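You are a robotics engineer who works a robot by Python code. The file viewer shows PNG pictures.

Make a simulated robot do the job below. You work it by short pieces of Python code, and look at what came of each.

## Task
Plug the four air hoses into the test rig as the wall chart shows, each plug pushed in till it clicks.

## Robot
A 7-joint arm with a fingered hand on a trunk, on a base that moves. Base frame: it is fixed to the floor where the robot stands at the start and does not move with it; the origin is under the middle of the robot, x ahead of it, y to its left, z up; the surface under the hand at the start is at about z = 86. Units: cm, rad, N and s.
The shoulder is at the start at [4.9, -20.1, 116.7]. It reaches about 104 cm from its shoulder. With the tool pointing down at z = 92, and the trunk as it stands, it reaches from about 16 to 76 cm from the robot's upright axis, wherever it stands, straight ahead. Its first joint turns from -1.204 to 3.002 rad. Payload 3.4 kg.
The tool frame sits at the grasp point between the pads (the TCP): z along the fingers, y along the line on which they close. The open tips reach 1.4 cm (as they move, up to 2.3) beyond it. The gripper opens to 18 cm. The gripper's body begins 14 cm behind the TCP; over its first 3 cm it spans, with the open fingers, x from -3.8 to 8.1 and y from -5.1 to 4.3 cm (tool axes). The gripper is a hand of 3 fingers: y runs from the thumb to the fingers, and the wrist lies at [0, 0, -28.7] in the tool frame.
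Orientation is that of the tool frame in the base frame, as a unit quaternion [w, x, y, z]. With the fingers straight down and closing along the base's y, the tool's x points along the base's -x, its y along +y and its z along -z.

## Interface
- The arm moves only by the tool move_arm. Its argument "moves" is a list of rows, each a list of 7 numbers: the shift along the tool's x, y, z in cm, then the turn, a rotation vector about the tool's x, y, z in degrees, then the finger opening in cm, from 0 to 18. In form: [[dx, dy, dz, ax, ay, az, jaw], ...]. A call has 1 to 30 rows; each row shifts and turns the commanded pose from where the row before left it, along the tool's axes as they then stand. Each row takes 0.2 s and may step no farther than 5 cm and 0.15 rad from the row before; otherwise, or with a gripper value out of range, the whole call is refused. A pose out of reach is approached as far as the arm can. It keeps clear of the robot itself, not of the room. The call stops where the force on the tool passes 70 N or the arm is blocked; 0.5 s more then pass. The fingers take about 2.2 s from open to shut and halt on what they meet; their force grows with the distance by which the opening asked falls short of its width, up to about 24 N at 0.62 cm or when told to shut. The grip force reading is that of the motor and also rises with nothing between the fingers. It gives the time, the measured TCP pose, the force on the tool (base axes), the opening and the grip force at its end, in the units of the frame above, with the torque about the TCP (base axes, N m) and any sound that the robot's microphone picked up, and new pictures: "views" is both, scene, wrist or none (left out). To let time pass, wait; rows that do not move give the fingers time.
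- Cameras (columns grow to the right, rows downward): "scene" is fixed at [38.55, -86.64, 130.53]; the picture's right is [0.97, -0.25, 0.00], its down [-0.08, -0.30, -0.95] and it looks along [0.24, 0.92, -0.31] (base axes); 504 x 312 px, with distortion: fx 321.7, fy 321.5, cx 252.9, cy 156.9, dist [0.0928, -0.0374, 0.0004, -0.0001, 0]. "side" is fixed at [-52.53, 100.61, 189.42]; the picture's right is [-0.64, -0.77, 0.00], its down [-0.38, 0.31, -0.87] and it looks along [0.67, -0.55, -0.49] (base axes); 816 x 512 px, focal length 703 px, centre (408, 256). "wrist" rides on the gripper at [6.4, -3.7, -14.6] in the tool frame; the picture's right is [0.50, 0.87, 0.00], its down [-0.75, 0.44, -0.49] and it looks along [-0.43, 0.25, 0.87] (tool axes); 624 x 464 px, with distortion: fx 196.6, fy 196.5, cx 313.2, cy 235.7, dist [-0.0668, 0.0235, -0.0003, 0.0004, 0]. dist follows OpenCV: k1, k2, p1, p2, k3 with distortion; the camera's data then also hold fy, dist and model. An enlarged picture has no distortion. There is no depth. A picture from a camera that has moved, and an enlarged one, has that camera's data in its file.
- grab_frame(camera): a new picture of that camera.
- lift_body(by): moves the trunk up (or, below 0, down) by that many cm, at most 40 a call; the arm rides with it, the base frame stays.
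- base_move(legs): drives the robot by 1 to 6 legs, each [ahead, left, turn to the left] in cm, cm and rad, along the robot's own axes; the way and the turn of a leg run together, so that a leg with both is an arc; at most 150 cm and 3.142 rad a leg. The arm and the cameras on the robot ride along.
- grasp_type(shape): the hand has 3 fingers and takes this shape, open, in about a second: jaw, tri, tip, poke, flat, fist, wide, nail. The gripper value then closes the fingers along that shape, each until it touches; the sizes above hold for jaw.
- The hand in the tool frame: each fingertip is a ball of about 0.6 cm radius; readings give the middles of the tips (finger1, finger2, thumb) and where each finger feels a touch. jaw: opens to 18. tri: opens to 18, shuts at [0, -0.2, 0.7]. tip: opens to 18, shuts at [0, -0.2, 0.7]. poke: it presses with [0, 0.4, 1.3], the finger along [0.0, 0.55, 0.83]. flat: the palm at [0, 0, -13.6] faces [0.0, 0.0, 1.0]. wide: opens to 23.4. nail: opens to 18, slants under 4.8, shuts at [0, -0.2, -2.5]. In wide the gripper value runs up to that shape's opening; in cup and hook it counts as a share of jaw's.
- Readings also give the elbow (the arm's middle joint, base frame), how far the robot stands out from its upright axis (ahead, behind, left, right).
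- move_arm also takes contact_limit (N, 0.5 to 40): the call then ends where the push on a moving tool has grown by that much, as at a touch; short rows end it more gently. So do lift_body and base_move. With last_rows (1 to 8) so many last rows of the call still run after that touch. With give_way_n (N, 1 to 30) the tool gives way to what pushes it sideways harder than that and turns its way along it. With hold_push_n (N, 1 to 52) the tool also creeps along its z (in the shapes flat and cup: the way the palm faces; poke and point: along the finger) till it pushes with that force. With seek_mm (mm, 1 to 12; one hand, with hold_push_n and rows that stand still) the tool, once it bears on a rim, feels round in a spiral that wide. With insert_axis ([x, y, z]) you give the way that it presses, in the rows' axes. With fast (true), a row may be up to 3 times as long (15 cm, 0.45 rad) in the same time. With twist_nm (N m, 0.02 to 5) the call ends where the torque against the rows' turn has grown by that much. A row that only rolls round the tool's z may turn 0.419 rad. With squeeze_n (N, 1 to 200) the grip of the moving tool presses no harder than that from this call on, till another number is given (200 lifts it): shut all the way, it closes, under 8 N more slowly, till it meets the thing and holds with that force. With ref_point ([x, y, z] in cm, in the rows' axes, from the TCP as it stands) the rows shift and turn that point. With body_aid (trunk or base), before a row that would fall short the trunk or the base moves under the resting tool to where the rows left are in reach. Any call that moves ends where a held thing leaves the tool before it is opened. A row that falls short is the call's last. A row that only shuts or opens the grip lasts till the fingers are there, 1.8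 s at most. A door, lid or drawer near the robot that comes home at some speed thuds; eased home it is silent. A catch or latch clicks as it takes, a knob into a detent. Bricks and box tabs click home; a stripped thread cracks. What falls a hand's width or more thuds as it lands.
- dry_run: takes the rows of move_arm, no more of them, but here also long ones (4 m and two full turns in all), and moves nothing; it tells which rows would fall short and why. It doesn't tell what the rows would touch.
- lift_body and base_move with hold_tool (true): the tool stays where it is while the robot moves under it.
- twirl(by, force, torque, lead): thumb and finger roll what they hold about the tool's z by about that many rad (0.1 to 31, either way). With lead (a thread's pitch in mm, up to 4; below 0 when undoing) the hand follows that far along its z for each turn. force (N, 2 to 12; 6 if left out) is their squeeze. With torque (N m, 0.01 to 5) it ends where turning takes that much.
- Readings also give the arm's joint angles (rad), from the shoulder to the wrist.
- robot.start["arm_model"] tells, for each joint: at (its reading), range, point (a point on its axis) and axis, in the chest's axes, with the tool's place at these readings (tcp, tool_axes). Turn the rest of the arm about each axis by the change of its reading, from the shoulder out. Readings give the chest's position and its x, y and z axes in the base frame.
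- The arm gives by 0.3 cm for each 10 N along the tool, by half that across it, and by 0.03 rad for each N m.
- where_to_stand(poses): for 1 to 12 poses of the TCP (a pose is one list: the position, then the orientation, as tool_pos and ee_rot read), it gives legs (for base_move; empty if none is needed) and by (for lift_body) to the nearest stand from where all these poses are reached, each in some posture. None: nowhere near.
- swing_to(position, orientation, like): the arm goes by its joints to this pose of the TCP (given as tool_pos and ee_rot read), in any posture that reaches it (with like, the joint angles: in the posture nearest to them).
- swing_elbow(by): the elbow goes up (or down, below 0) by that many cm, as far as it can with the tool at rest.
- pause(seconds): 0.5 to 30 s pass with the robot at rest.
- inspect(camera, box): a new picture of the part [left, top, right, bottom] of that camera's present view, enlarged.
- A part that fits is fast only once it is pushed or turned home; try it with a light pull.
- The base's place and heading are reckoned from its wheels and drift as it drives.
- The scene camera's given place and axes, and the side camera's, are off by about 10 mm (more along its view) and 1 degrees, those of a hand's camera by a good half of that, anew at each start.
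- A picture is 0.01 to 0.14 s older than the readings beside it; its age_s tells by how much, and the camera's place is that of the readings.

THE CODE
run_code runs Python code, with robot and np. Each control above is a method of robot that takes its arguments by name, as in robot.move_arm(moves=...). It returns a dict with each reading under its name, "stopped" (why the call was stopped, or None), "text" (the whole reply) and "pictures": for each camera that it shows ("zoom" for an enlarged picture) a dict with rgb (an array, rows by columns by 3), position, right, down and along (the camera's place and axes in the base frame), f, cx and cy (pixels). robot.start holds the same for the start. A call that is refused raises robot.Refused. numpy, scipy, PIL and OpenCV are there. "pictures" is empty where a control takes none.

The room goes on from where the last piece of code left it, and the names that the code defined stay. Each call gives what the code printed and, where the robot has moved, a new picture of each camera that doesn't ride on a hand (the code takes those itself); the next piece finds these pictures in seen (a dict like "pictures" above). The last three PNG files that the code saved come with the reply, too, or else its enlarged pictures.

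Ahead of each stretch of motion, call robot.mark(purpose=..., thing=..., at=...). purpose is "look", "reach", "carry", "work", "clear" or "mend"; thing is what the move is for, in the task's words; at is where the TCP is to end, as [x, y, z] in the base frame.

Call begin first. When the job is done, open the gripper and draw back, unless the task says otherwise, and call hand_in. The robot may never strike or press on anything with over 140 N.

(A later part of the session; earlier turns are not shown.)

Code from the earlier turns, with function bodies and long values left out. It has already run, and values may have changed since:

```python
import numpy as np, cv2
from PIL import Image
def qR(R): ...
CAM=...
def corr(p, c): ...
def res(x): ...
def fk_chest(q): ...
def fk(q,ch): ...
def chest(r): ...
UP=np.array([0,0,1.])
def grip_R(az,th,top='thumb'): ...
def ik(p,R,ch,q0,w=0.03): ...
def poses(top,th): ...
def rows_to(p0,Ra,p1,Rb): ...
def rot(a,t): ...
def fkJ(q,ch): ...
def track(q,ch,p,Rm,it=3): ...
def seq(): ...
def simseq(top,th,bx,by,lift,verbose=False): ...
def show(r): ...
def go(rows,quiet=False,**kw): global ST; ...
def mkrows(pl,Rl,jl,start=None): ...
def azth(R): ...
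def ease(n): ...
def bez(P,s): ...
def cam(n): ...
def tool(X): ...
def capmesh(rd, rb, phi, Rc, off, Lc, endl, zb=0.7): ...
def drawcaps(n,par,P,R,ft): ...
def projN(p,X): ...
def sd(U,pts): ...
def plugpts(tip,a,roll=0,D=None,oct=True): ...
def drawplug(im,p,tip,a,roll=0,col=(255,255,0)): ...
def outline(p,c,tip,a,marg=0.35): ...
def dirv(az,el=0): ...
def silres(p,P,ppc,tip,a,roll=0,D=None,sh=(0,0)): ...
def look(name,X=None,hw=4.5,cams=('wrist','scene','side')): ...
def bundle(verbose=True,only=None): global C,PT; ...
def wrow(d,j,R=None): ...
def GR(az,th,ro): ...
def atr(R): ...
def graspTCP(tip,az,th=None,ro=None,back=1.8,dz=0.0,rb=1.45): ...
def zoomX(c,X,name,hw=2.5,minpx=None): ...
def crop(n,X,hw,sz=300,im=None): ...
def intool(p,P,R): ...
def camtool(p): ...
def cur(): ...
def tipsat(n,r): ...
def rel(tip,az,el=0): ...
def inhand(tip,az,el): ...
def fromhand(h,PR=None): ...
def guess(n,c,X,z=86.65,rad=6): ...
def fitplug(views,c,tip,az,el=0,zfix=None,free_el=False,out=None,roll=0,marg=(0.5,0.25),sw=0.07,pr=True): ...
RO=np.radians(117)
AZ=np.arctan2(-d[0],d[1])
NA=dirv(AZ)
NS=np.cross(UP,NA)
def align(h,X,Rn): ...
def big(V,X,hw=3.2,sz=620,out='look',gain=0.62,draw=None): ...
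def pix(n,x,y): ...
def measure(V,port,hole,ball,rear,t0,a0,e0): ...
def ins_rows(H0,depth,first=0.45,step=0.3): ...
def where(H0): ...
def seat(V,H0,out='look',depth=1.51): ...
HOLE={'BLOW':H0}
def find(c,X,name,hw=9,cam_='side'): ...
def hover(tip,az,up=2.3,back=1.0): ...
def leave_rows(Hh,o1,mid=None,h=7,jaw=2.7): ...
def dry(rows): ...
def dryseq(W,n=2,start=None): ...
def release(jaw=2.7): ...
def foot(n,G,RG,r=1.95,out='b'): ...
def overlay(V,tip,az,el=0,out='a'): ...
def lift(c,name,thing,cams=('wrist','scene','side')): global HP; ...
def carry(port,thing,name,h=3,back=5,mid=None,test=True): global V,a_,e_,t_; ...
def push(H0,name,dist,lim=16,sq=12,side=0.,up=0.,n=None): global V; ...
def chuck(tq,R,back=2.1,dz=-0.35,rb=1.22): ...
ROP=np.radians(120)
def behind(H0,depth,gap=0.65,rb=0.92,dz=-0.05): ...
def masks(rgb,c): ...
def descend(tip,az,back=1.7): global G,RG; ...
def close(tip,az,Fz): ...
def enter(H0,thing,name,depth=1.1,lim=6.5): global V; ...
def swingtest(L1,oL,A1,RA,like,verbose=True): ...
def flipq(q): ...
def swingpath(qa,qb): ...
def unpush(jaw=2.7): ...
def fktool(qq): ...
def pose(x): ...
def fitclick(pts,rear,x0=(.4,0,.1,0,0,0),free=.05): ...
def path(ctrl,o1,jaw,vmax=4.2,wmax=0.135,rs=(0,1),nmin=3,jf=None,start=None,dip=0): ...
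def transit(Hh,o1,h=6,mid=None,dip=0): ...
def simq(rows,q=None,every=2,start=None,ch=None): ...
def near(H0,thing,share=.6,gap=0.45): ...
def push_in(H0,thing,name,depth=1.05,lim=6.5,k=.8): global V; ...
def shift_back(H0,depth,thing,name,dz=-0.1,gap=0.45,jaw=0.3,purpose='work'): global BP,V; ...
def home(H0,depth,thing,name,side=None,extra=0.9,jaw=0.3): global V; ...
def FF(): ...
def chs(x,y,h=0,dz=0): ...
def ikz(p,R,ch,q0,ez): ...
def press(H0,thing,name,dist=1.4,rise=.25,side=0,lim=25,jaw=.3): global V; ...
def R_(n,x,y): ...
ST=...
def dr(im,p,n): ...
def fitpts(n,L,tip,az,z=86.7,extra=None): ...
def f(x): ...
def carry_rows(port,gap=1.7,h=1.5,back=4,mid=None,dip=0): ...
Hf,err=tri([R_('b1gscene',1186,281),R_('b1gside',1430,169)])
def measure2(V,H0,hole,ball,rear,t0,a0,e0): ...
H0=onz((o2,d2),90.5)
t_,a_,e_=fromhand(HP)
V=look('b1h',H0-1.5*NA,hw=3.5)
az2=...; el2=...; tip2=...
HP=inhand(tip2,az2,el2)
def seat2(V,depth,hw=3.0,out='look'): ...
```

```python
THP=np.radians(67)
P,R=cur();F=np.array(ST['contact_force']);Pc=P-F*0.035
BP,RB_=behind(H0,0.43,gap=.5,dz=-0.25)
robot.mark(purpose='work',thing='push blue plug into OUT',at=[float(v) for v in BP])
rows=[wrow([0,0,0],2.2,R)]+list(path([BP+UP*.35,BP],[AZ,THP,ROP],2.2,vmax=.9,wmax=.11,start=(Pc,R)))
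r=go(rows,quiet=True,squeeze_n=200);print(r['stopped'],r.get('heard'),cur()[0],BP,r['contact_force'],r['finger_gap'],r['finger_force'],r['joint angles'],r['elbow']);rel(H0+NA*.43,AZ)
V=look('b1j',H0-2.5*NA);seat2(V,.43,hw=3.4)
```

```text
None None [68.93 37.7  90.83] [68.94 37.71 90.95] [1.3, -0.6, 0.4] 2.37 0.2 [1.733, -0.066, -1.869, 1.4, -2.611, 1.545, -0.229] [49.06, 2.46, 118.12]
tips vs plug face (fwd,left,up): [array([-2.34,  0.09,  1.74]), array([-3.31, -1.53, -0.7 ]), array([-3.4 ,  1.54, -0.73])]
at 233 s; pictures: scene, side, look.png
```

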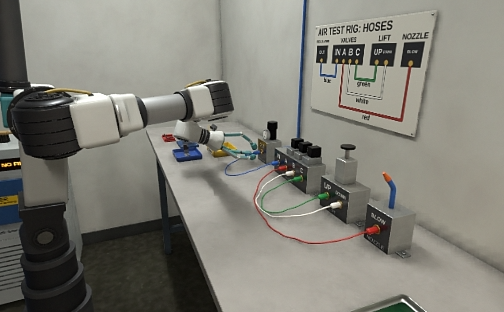

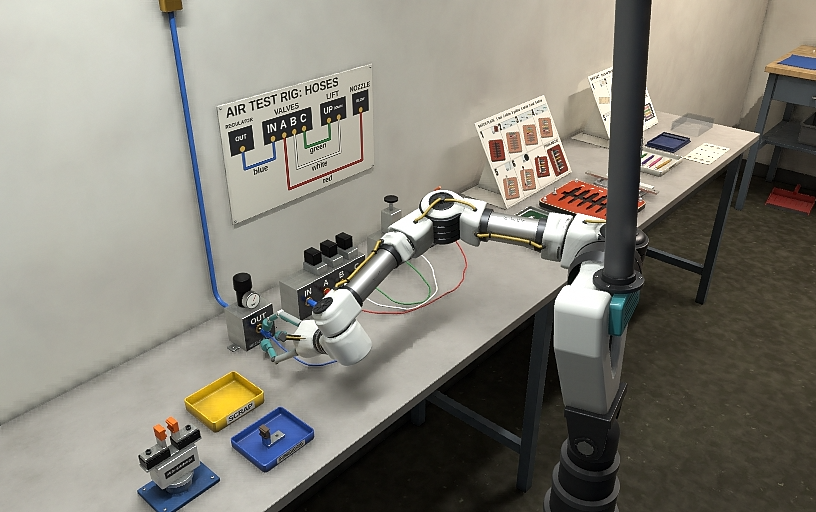

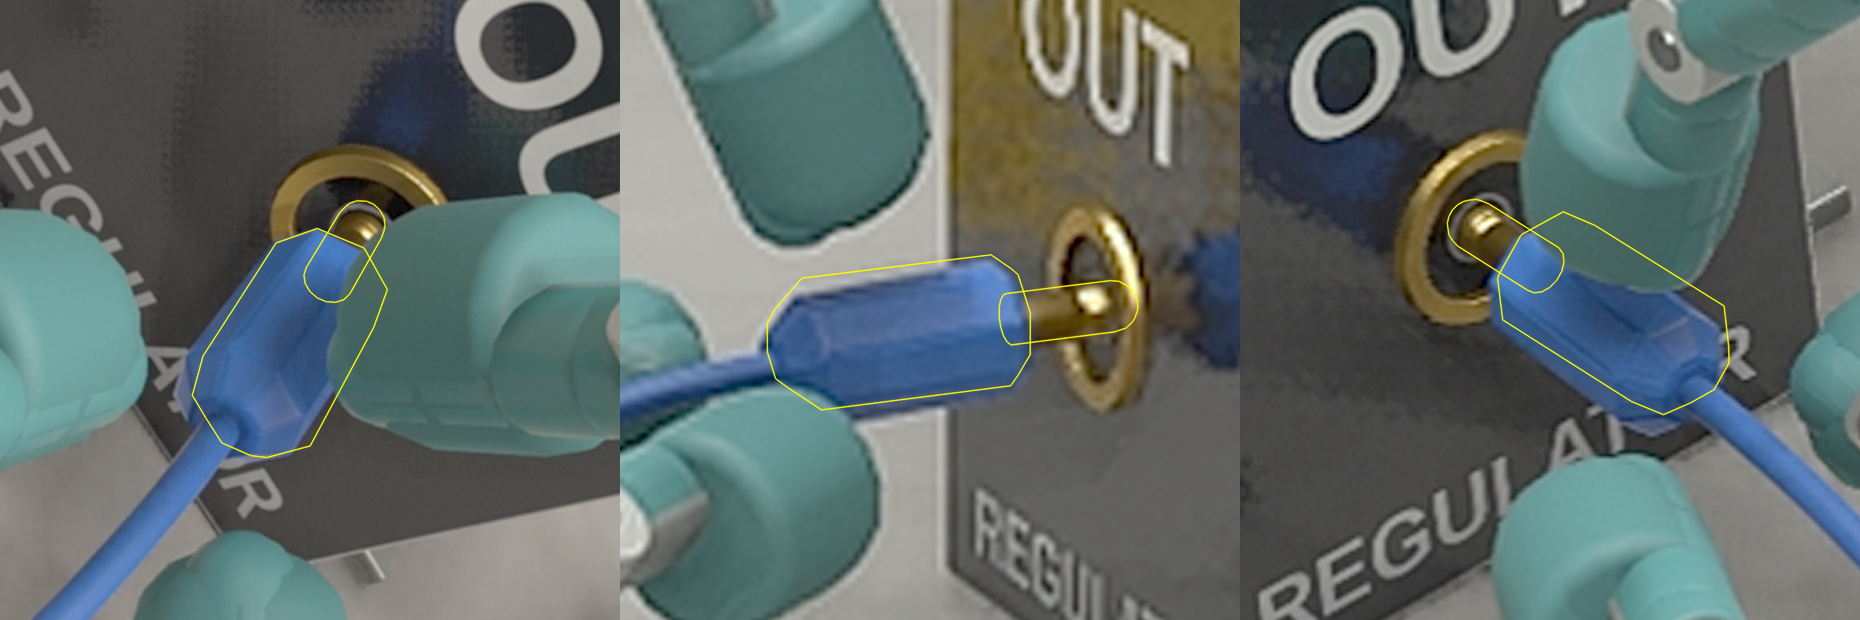

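```python
P,R=cur();robot.mark(purpose='work',thing='push blue plug into OUT',at=[float(v) for v in P+NA*.55+UP*.27])
rows=[wrow(UP*.07+NS*.03,2.2,R),wrow([0,0,0],.3,R),wrow(UP*.12+NA*.15,.3,R),wrow(UP*.08+NA*.2,.3,R),wrow(NA*.2,.3,R)]
r=go(rows,quiet=True,contact_limit=15)
print(r['stopped'],'heard',r.get('heard'),FF(),r['finger_gap'],r['finger_force'],cur()[0]-P);rel(H0+NA*.9,AZ)
V=look('b1k',H0-2.2*NA);seat2(V,.9,hw=3.2)
```

```text
None heard None [-3.14 -0.78 -0.4 ] 0.02 5.2 [0.34 0.22 0.35]
tips vs plug face (fwd,left,up): [array([-2.87,  0.13,  0.89]), array([-3.1 , -0.48,  0.06]), array([-3.26,  0.77,  0.1 ])]
touch: [array([-2.39,  0.11,  0.63]), array([-2.77, -0.25,  0.14]), None]
at 235 s; pictures: scene, side, look.png
```

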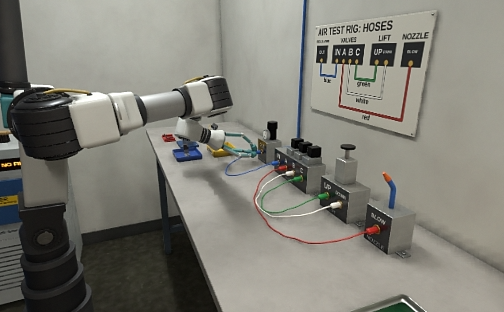

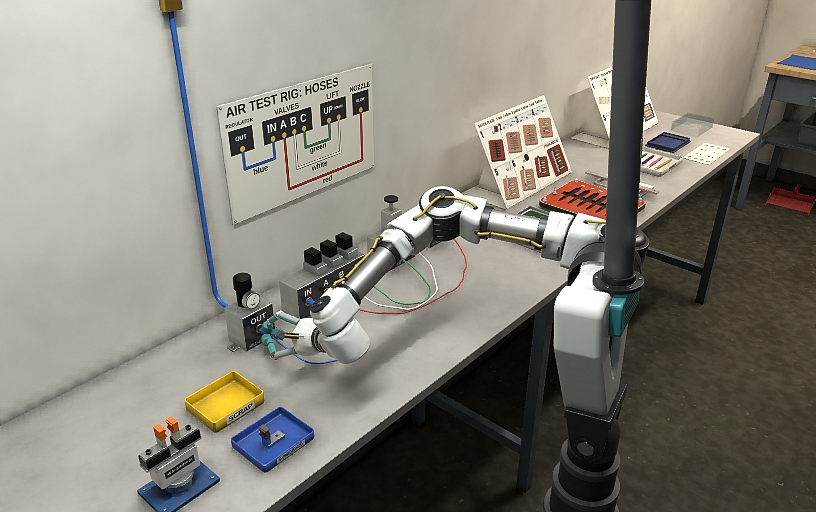

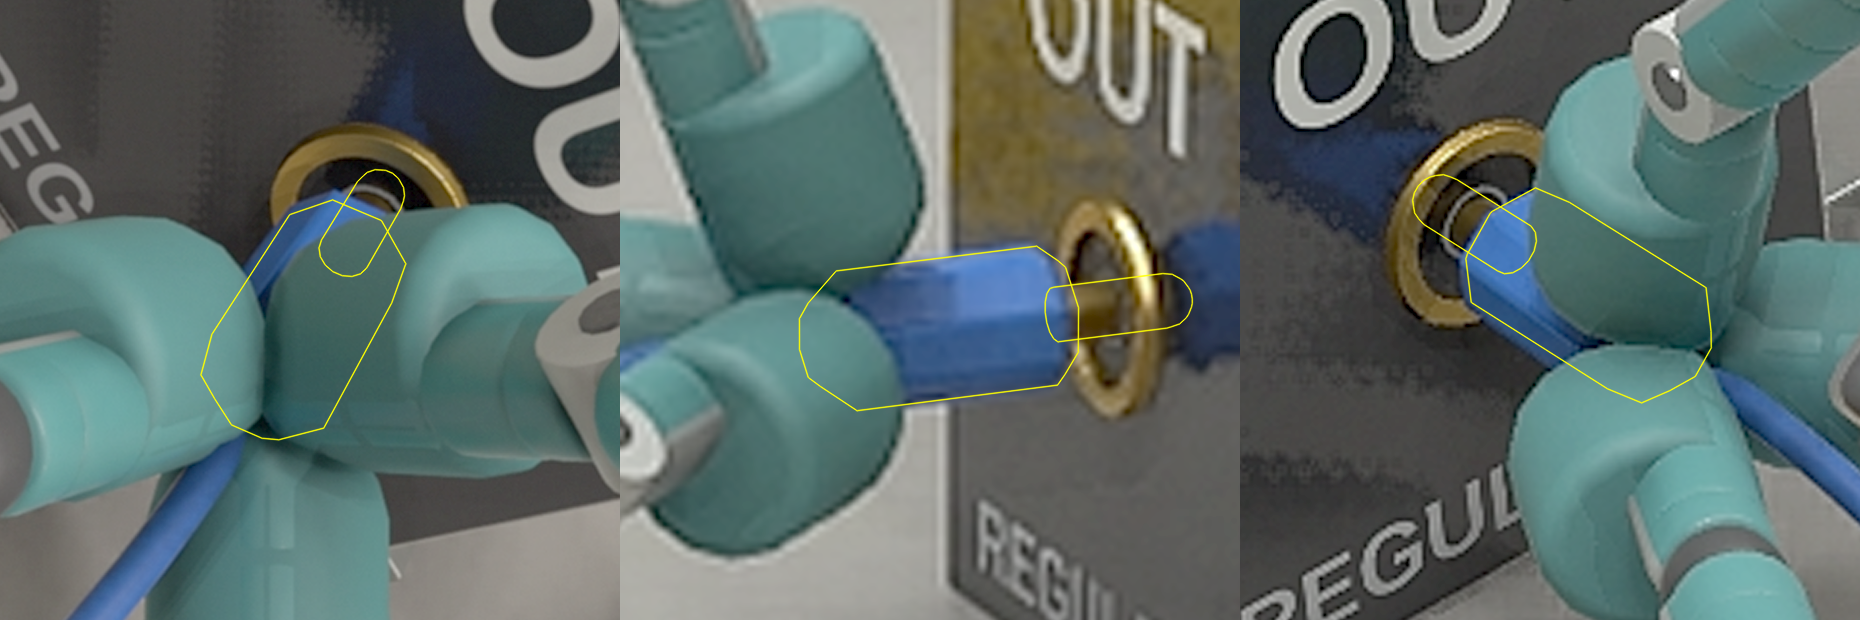

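```python
press(H0,'push blue plug into OUT','b1l',dist=1.45,rise=.2,side=-.1)
seat2(V,1.51,hw=3.2)
```

```text
None heard snap [-13.52  -2.17   0.3 ] 0.06 5.0 [ 0.89 -0.04  0.11]
tips vs plug face (fwd,left,up): [array([-2.69,  0.1 ,  0.9 ]), array([-3.08, -0.62,  0.08]), array([-3. ,  0.6,  0.2])]
touch: [array([-2.39,  0.12,  0.6 ]), array([-2.56, -0.48, -0.09]), array([-2.75,  0.34,  0.15])]
at 237 s; pictures: scene, side, look.png
```

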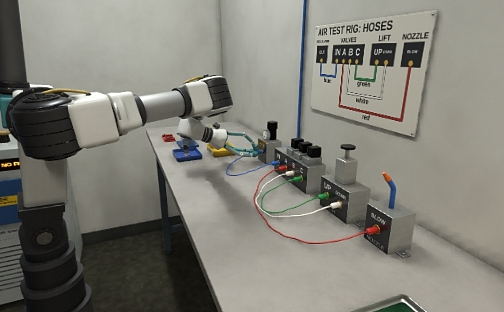

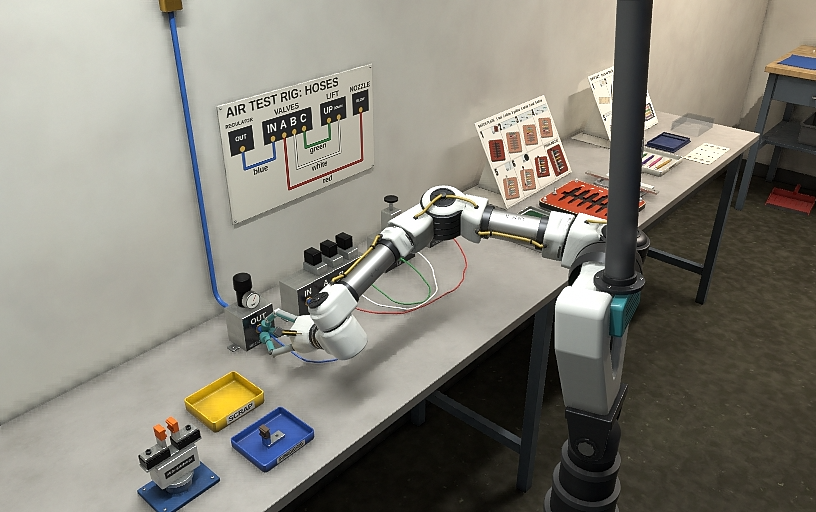

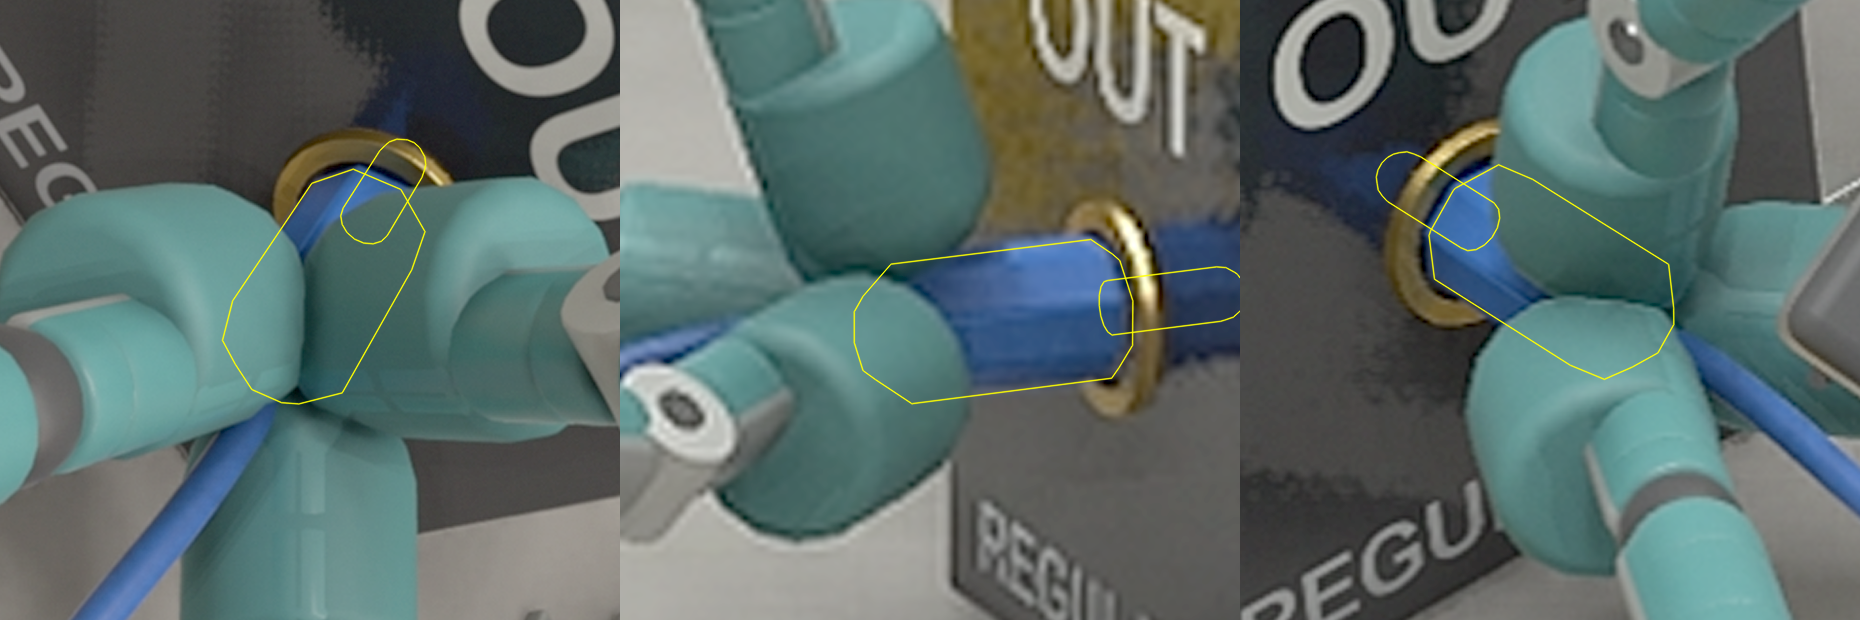

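```python
HOLE['OUT']=Hf.copy()
rows,s0=unpush();Tq=np.array([54,35,104.])
rows+=list(path([s0[0]-NA*5+UP*4,Tq],[np.radians(20),np.radians(55),RO],2.7,start=s0,rs=(.1,1),jf=lambda s:2.7+6.3*np.clip((s-.4)/.6,0,1)))
txt=robot.dry_run(moves=[list(map(float,w)) for w in rows])['text'];print(len(rows),txt)
if txt.startswith('every'):
    robot.mark(purpose='clear',thing='blue plug at OUT',at=[float(v) for v in Tq])
    r=go(rows,quiet=True);print(r['stopped'],r.get('heard'),cur()[0],r['contact_force'],r['finger_gap'],r['elbow'])
    order=['OUT','IN','A','B','C','UP','DOWN','BLOW'];out=[]
    for c in ('scene','side'):
        ims=[]
        for k in order:
            n=zoomX(c,HOLE[k]-1.5*NA,'fin'+k+c,3.2)
            big([n],HOLE[k]-1.3*NA,hw=2.8,sz=400,out='t',draw=lambda im,p,n:drawplug(im,p,HOLE[k]+NA*1.51,NA))
            im=np.array(Image.open('t.png'));cv2.putText(im,k,(8,30),0,.9,(255,255,0),2);ims.append(im)
        Image.fromarray(np.vstack([np.hstack(ims[:4]),np.hstack(ims[4:])])).save('a.png' if c=='scene' else 'b.png')
    z=robot.inspect(camera='scene',box=[230,0,470,260])['pictures']['zoom'];z2=robot.inspect(camera='side',box=[205,55,385,235])['pictures']['zoom']
    Image.fromarray(np.hstack([cv2.resize(z['rgb'],None,fx=700/z['rgb'].shape[0],fy=700/z['rgb'].shape[0])[:700],cv2.resize(z2['rgb'],None,fx=700/z2['rgb'].shape[0],fy=700/z2['rgb'].shape[0])[:700]])).save('c.png')
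    for f_ in ('a','b','c'): Image.open(f_+'.png').copy().save(f_+'.png')
```

```text
9 every row is in reach
fingertips at the last pose, as now bent (base frame): [[55.0, 35.2, 104.0], [54.7, 34.5, 103.2], [54.4, 35.6, 103.3]]
None None [ 54.4   35.01 103.74] [0.0, -0.4, 0.0] 8.84 [49.89, -3.08, 128.63]
at 239 s; pictures: scene, side, t.png, a.png, b.png
```

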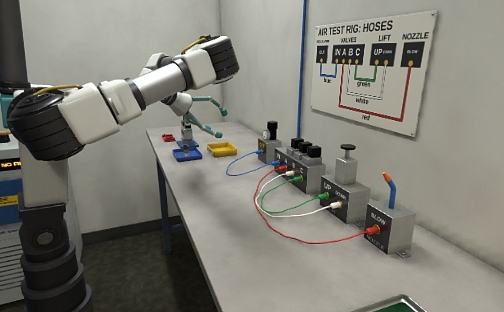

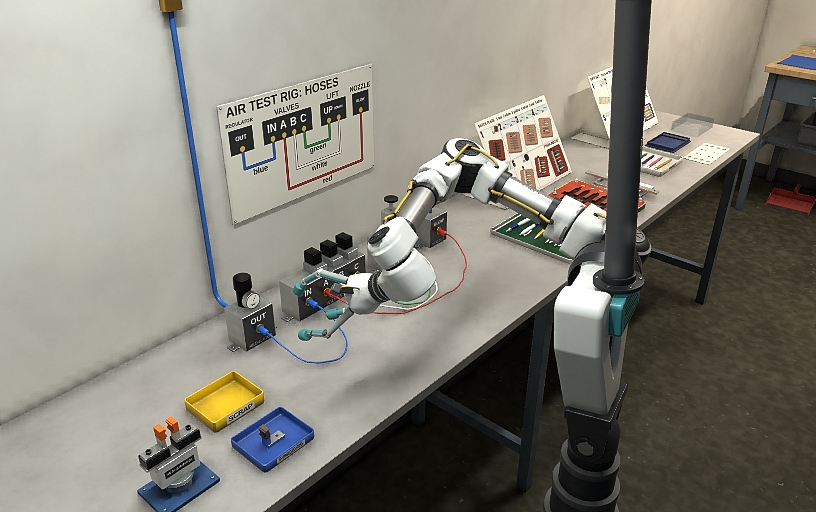

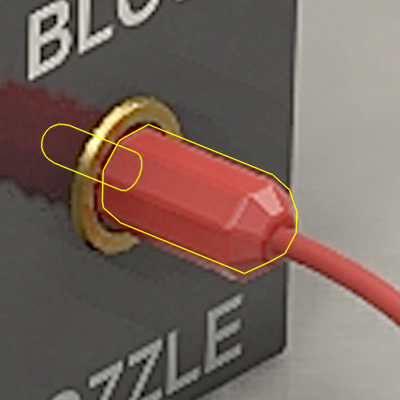

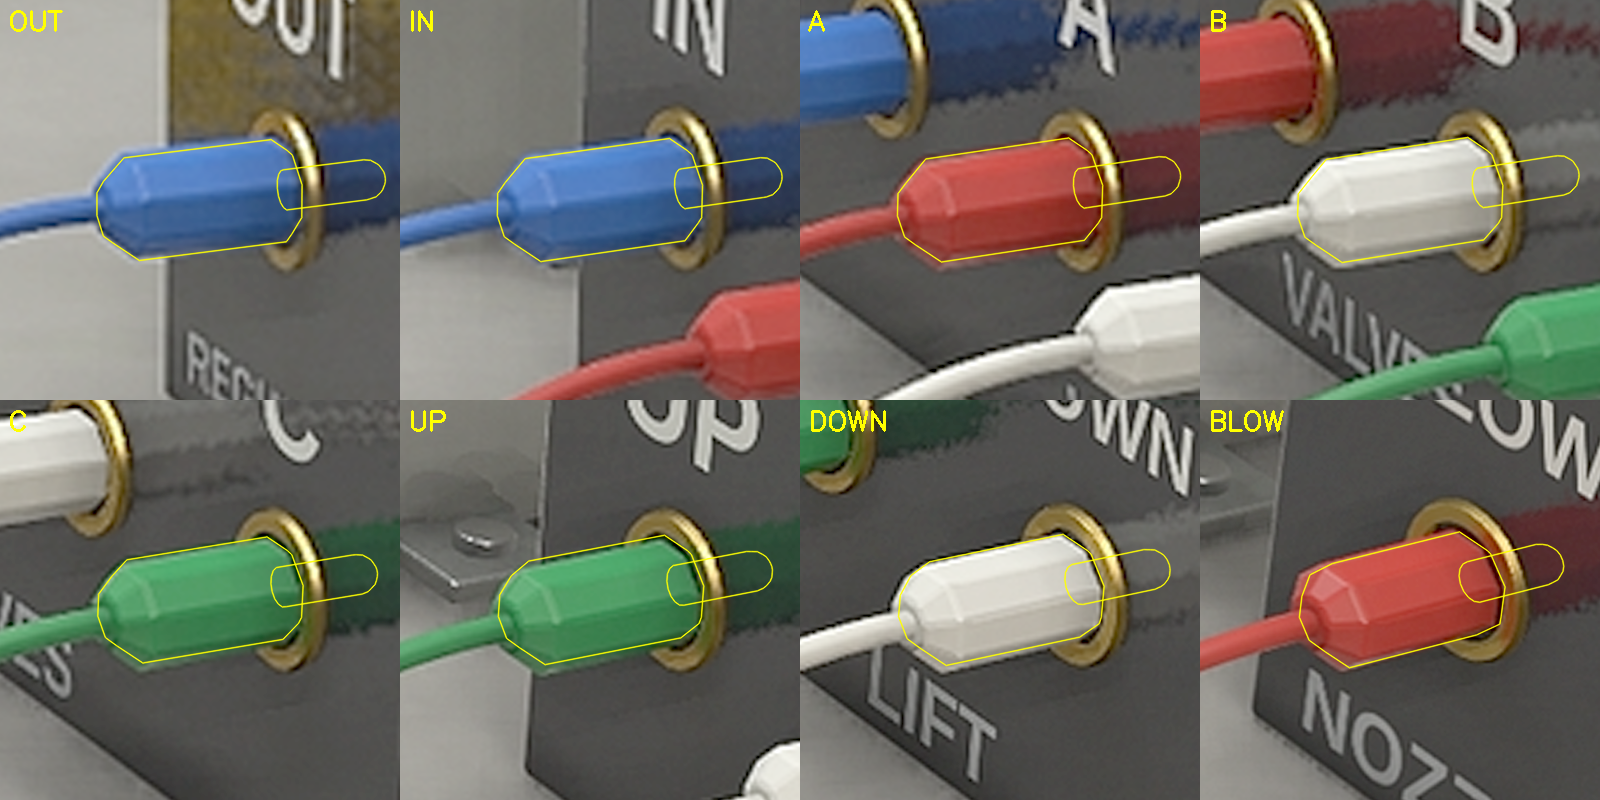

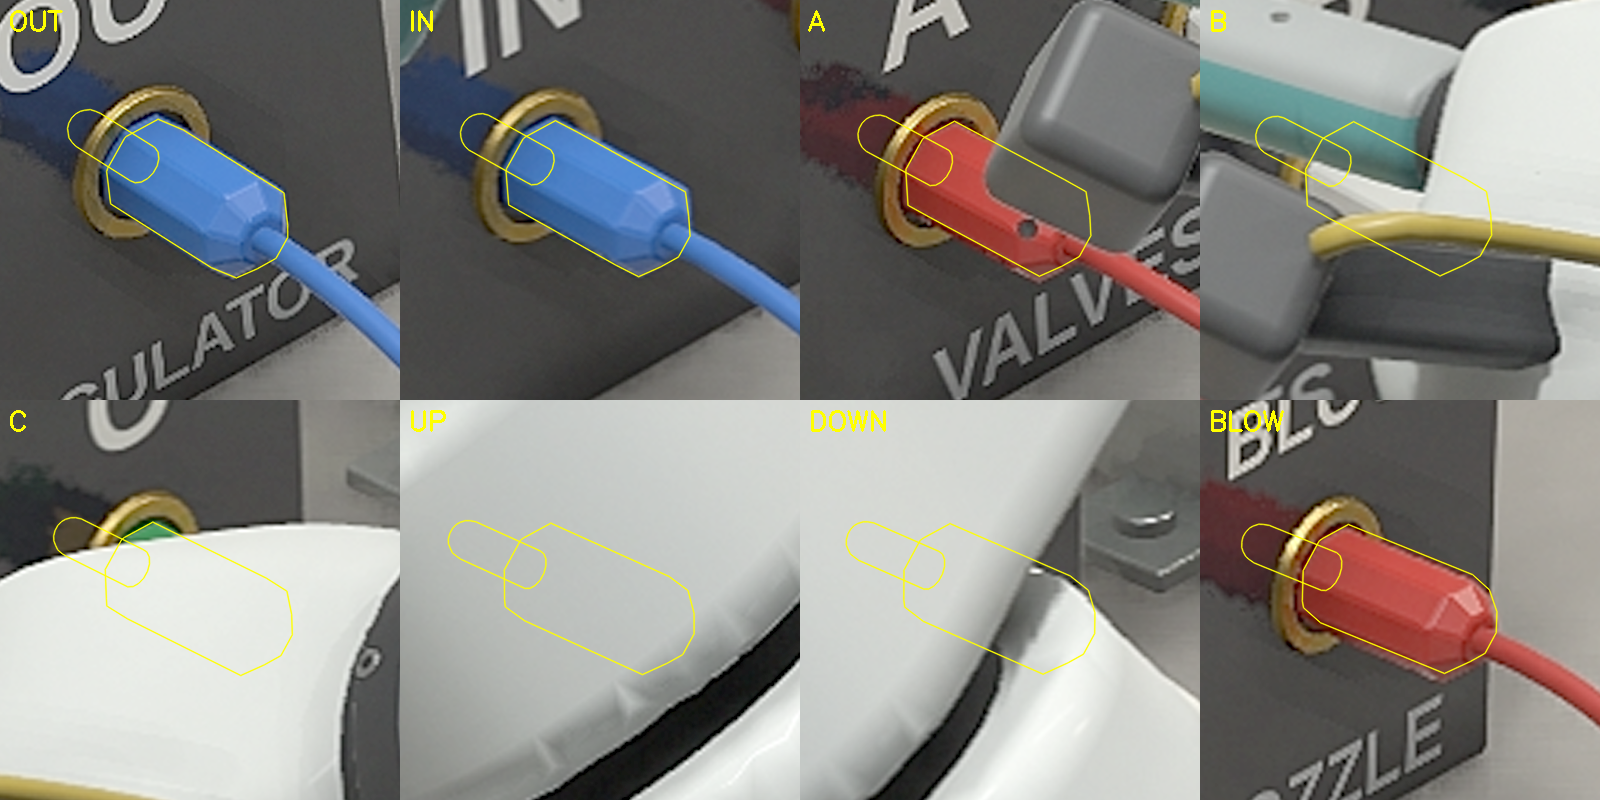

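```python
z=robot.inspect(camera='side',box=[205,55,385,235])['pictures']['zoom'];Image.fromarray(z['rgb']).save('chart_final.png')
z=robot.inspect(camera='scene',box=[200,110,430,262])['pictures']['zoom'];Image.fromarray(z['rgb']).resize((1260,780),Image.BICUBIC).save('rig_final.png')
```

```text
at 239 s; pictures: chart_final.png, rig_final.png
```

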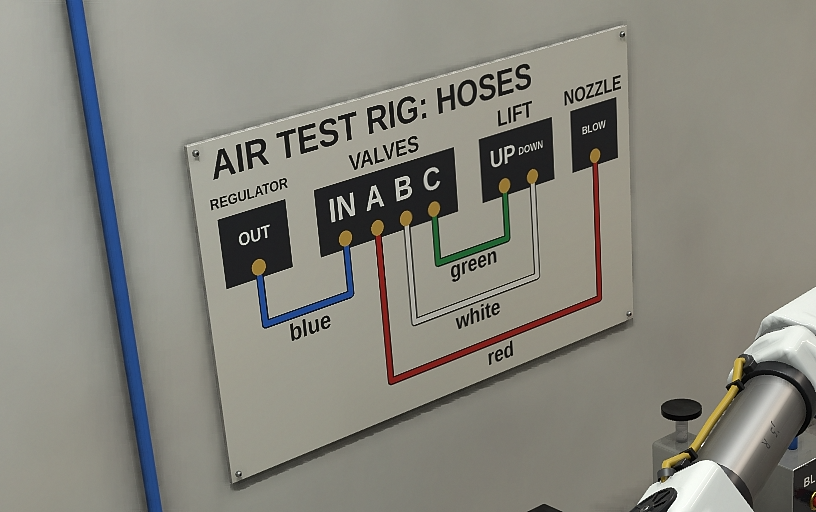

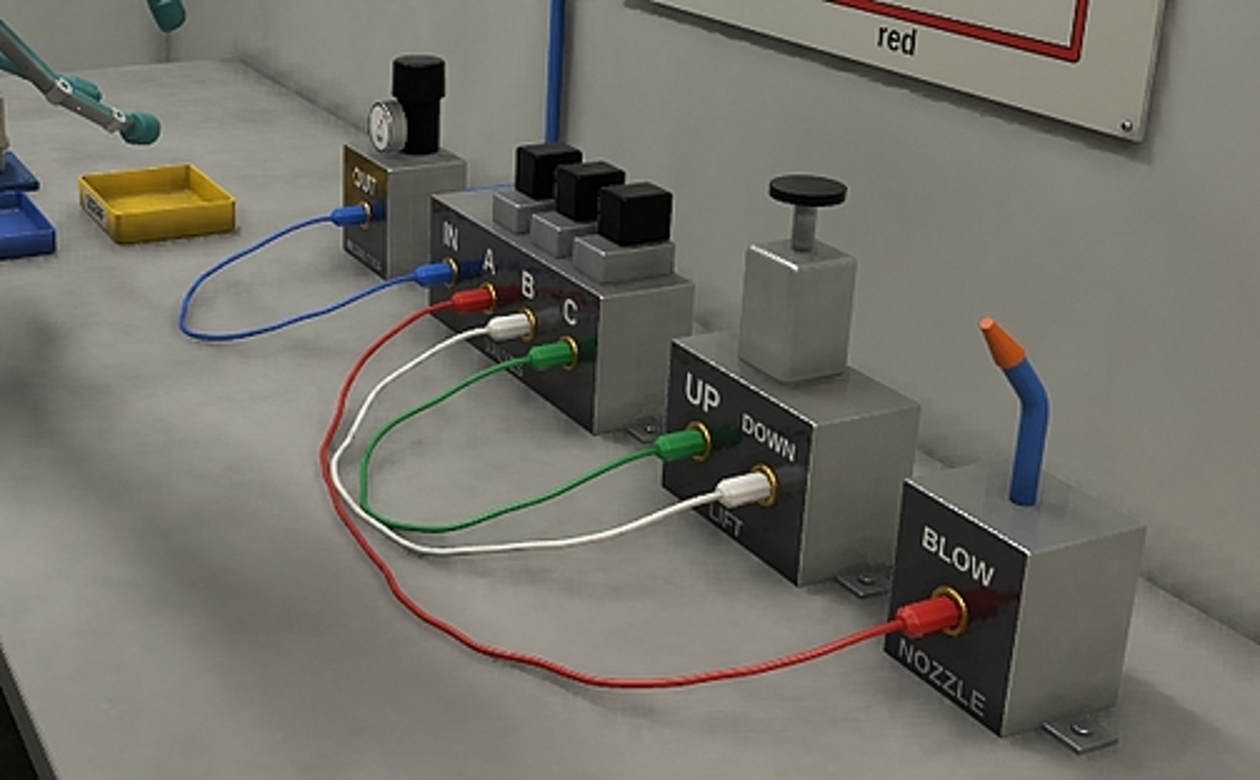

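Request:
hand_in()

```text
Handed in.
```

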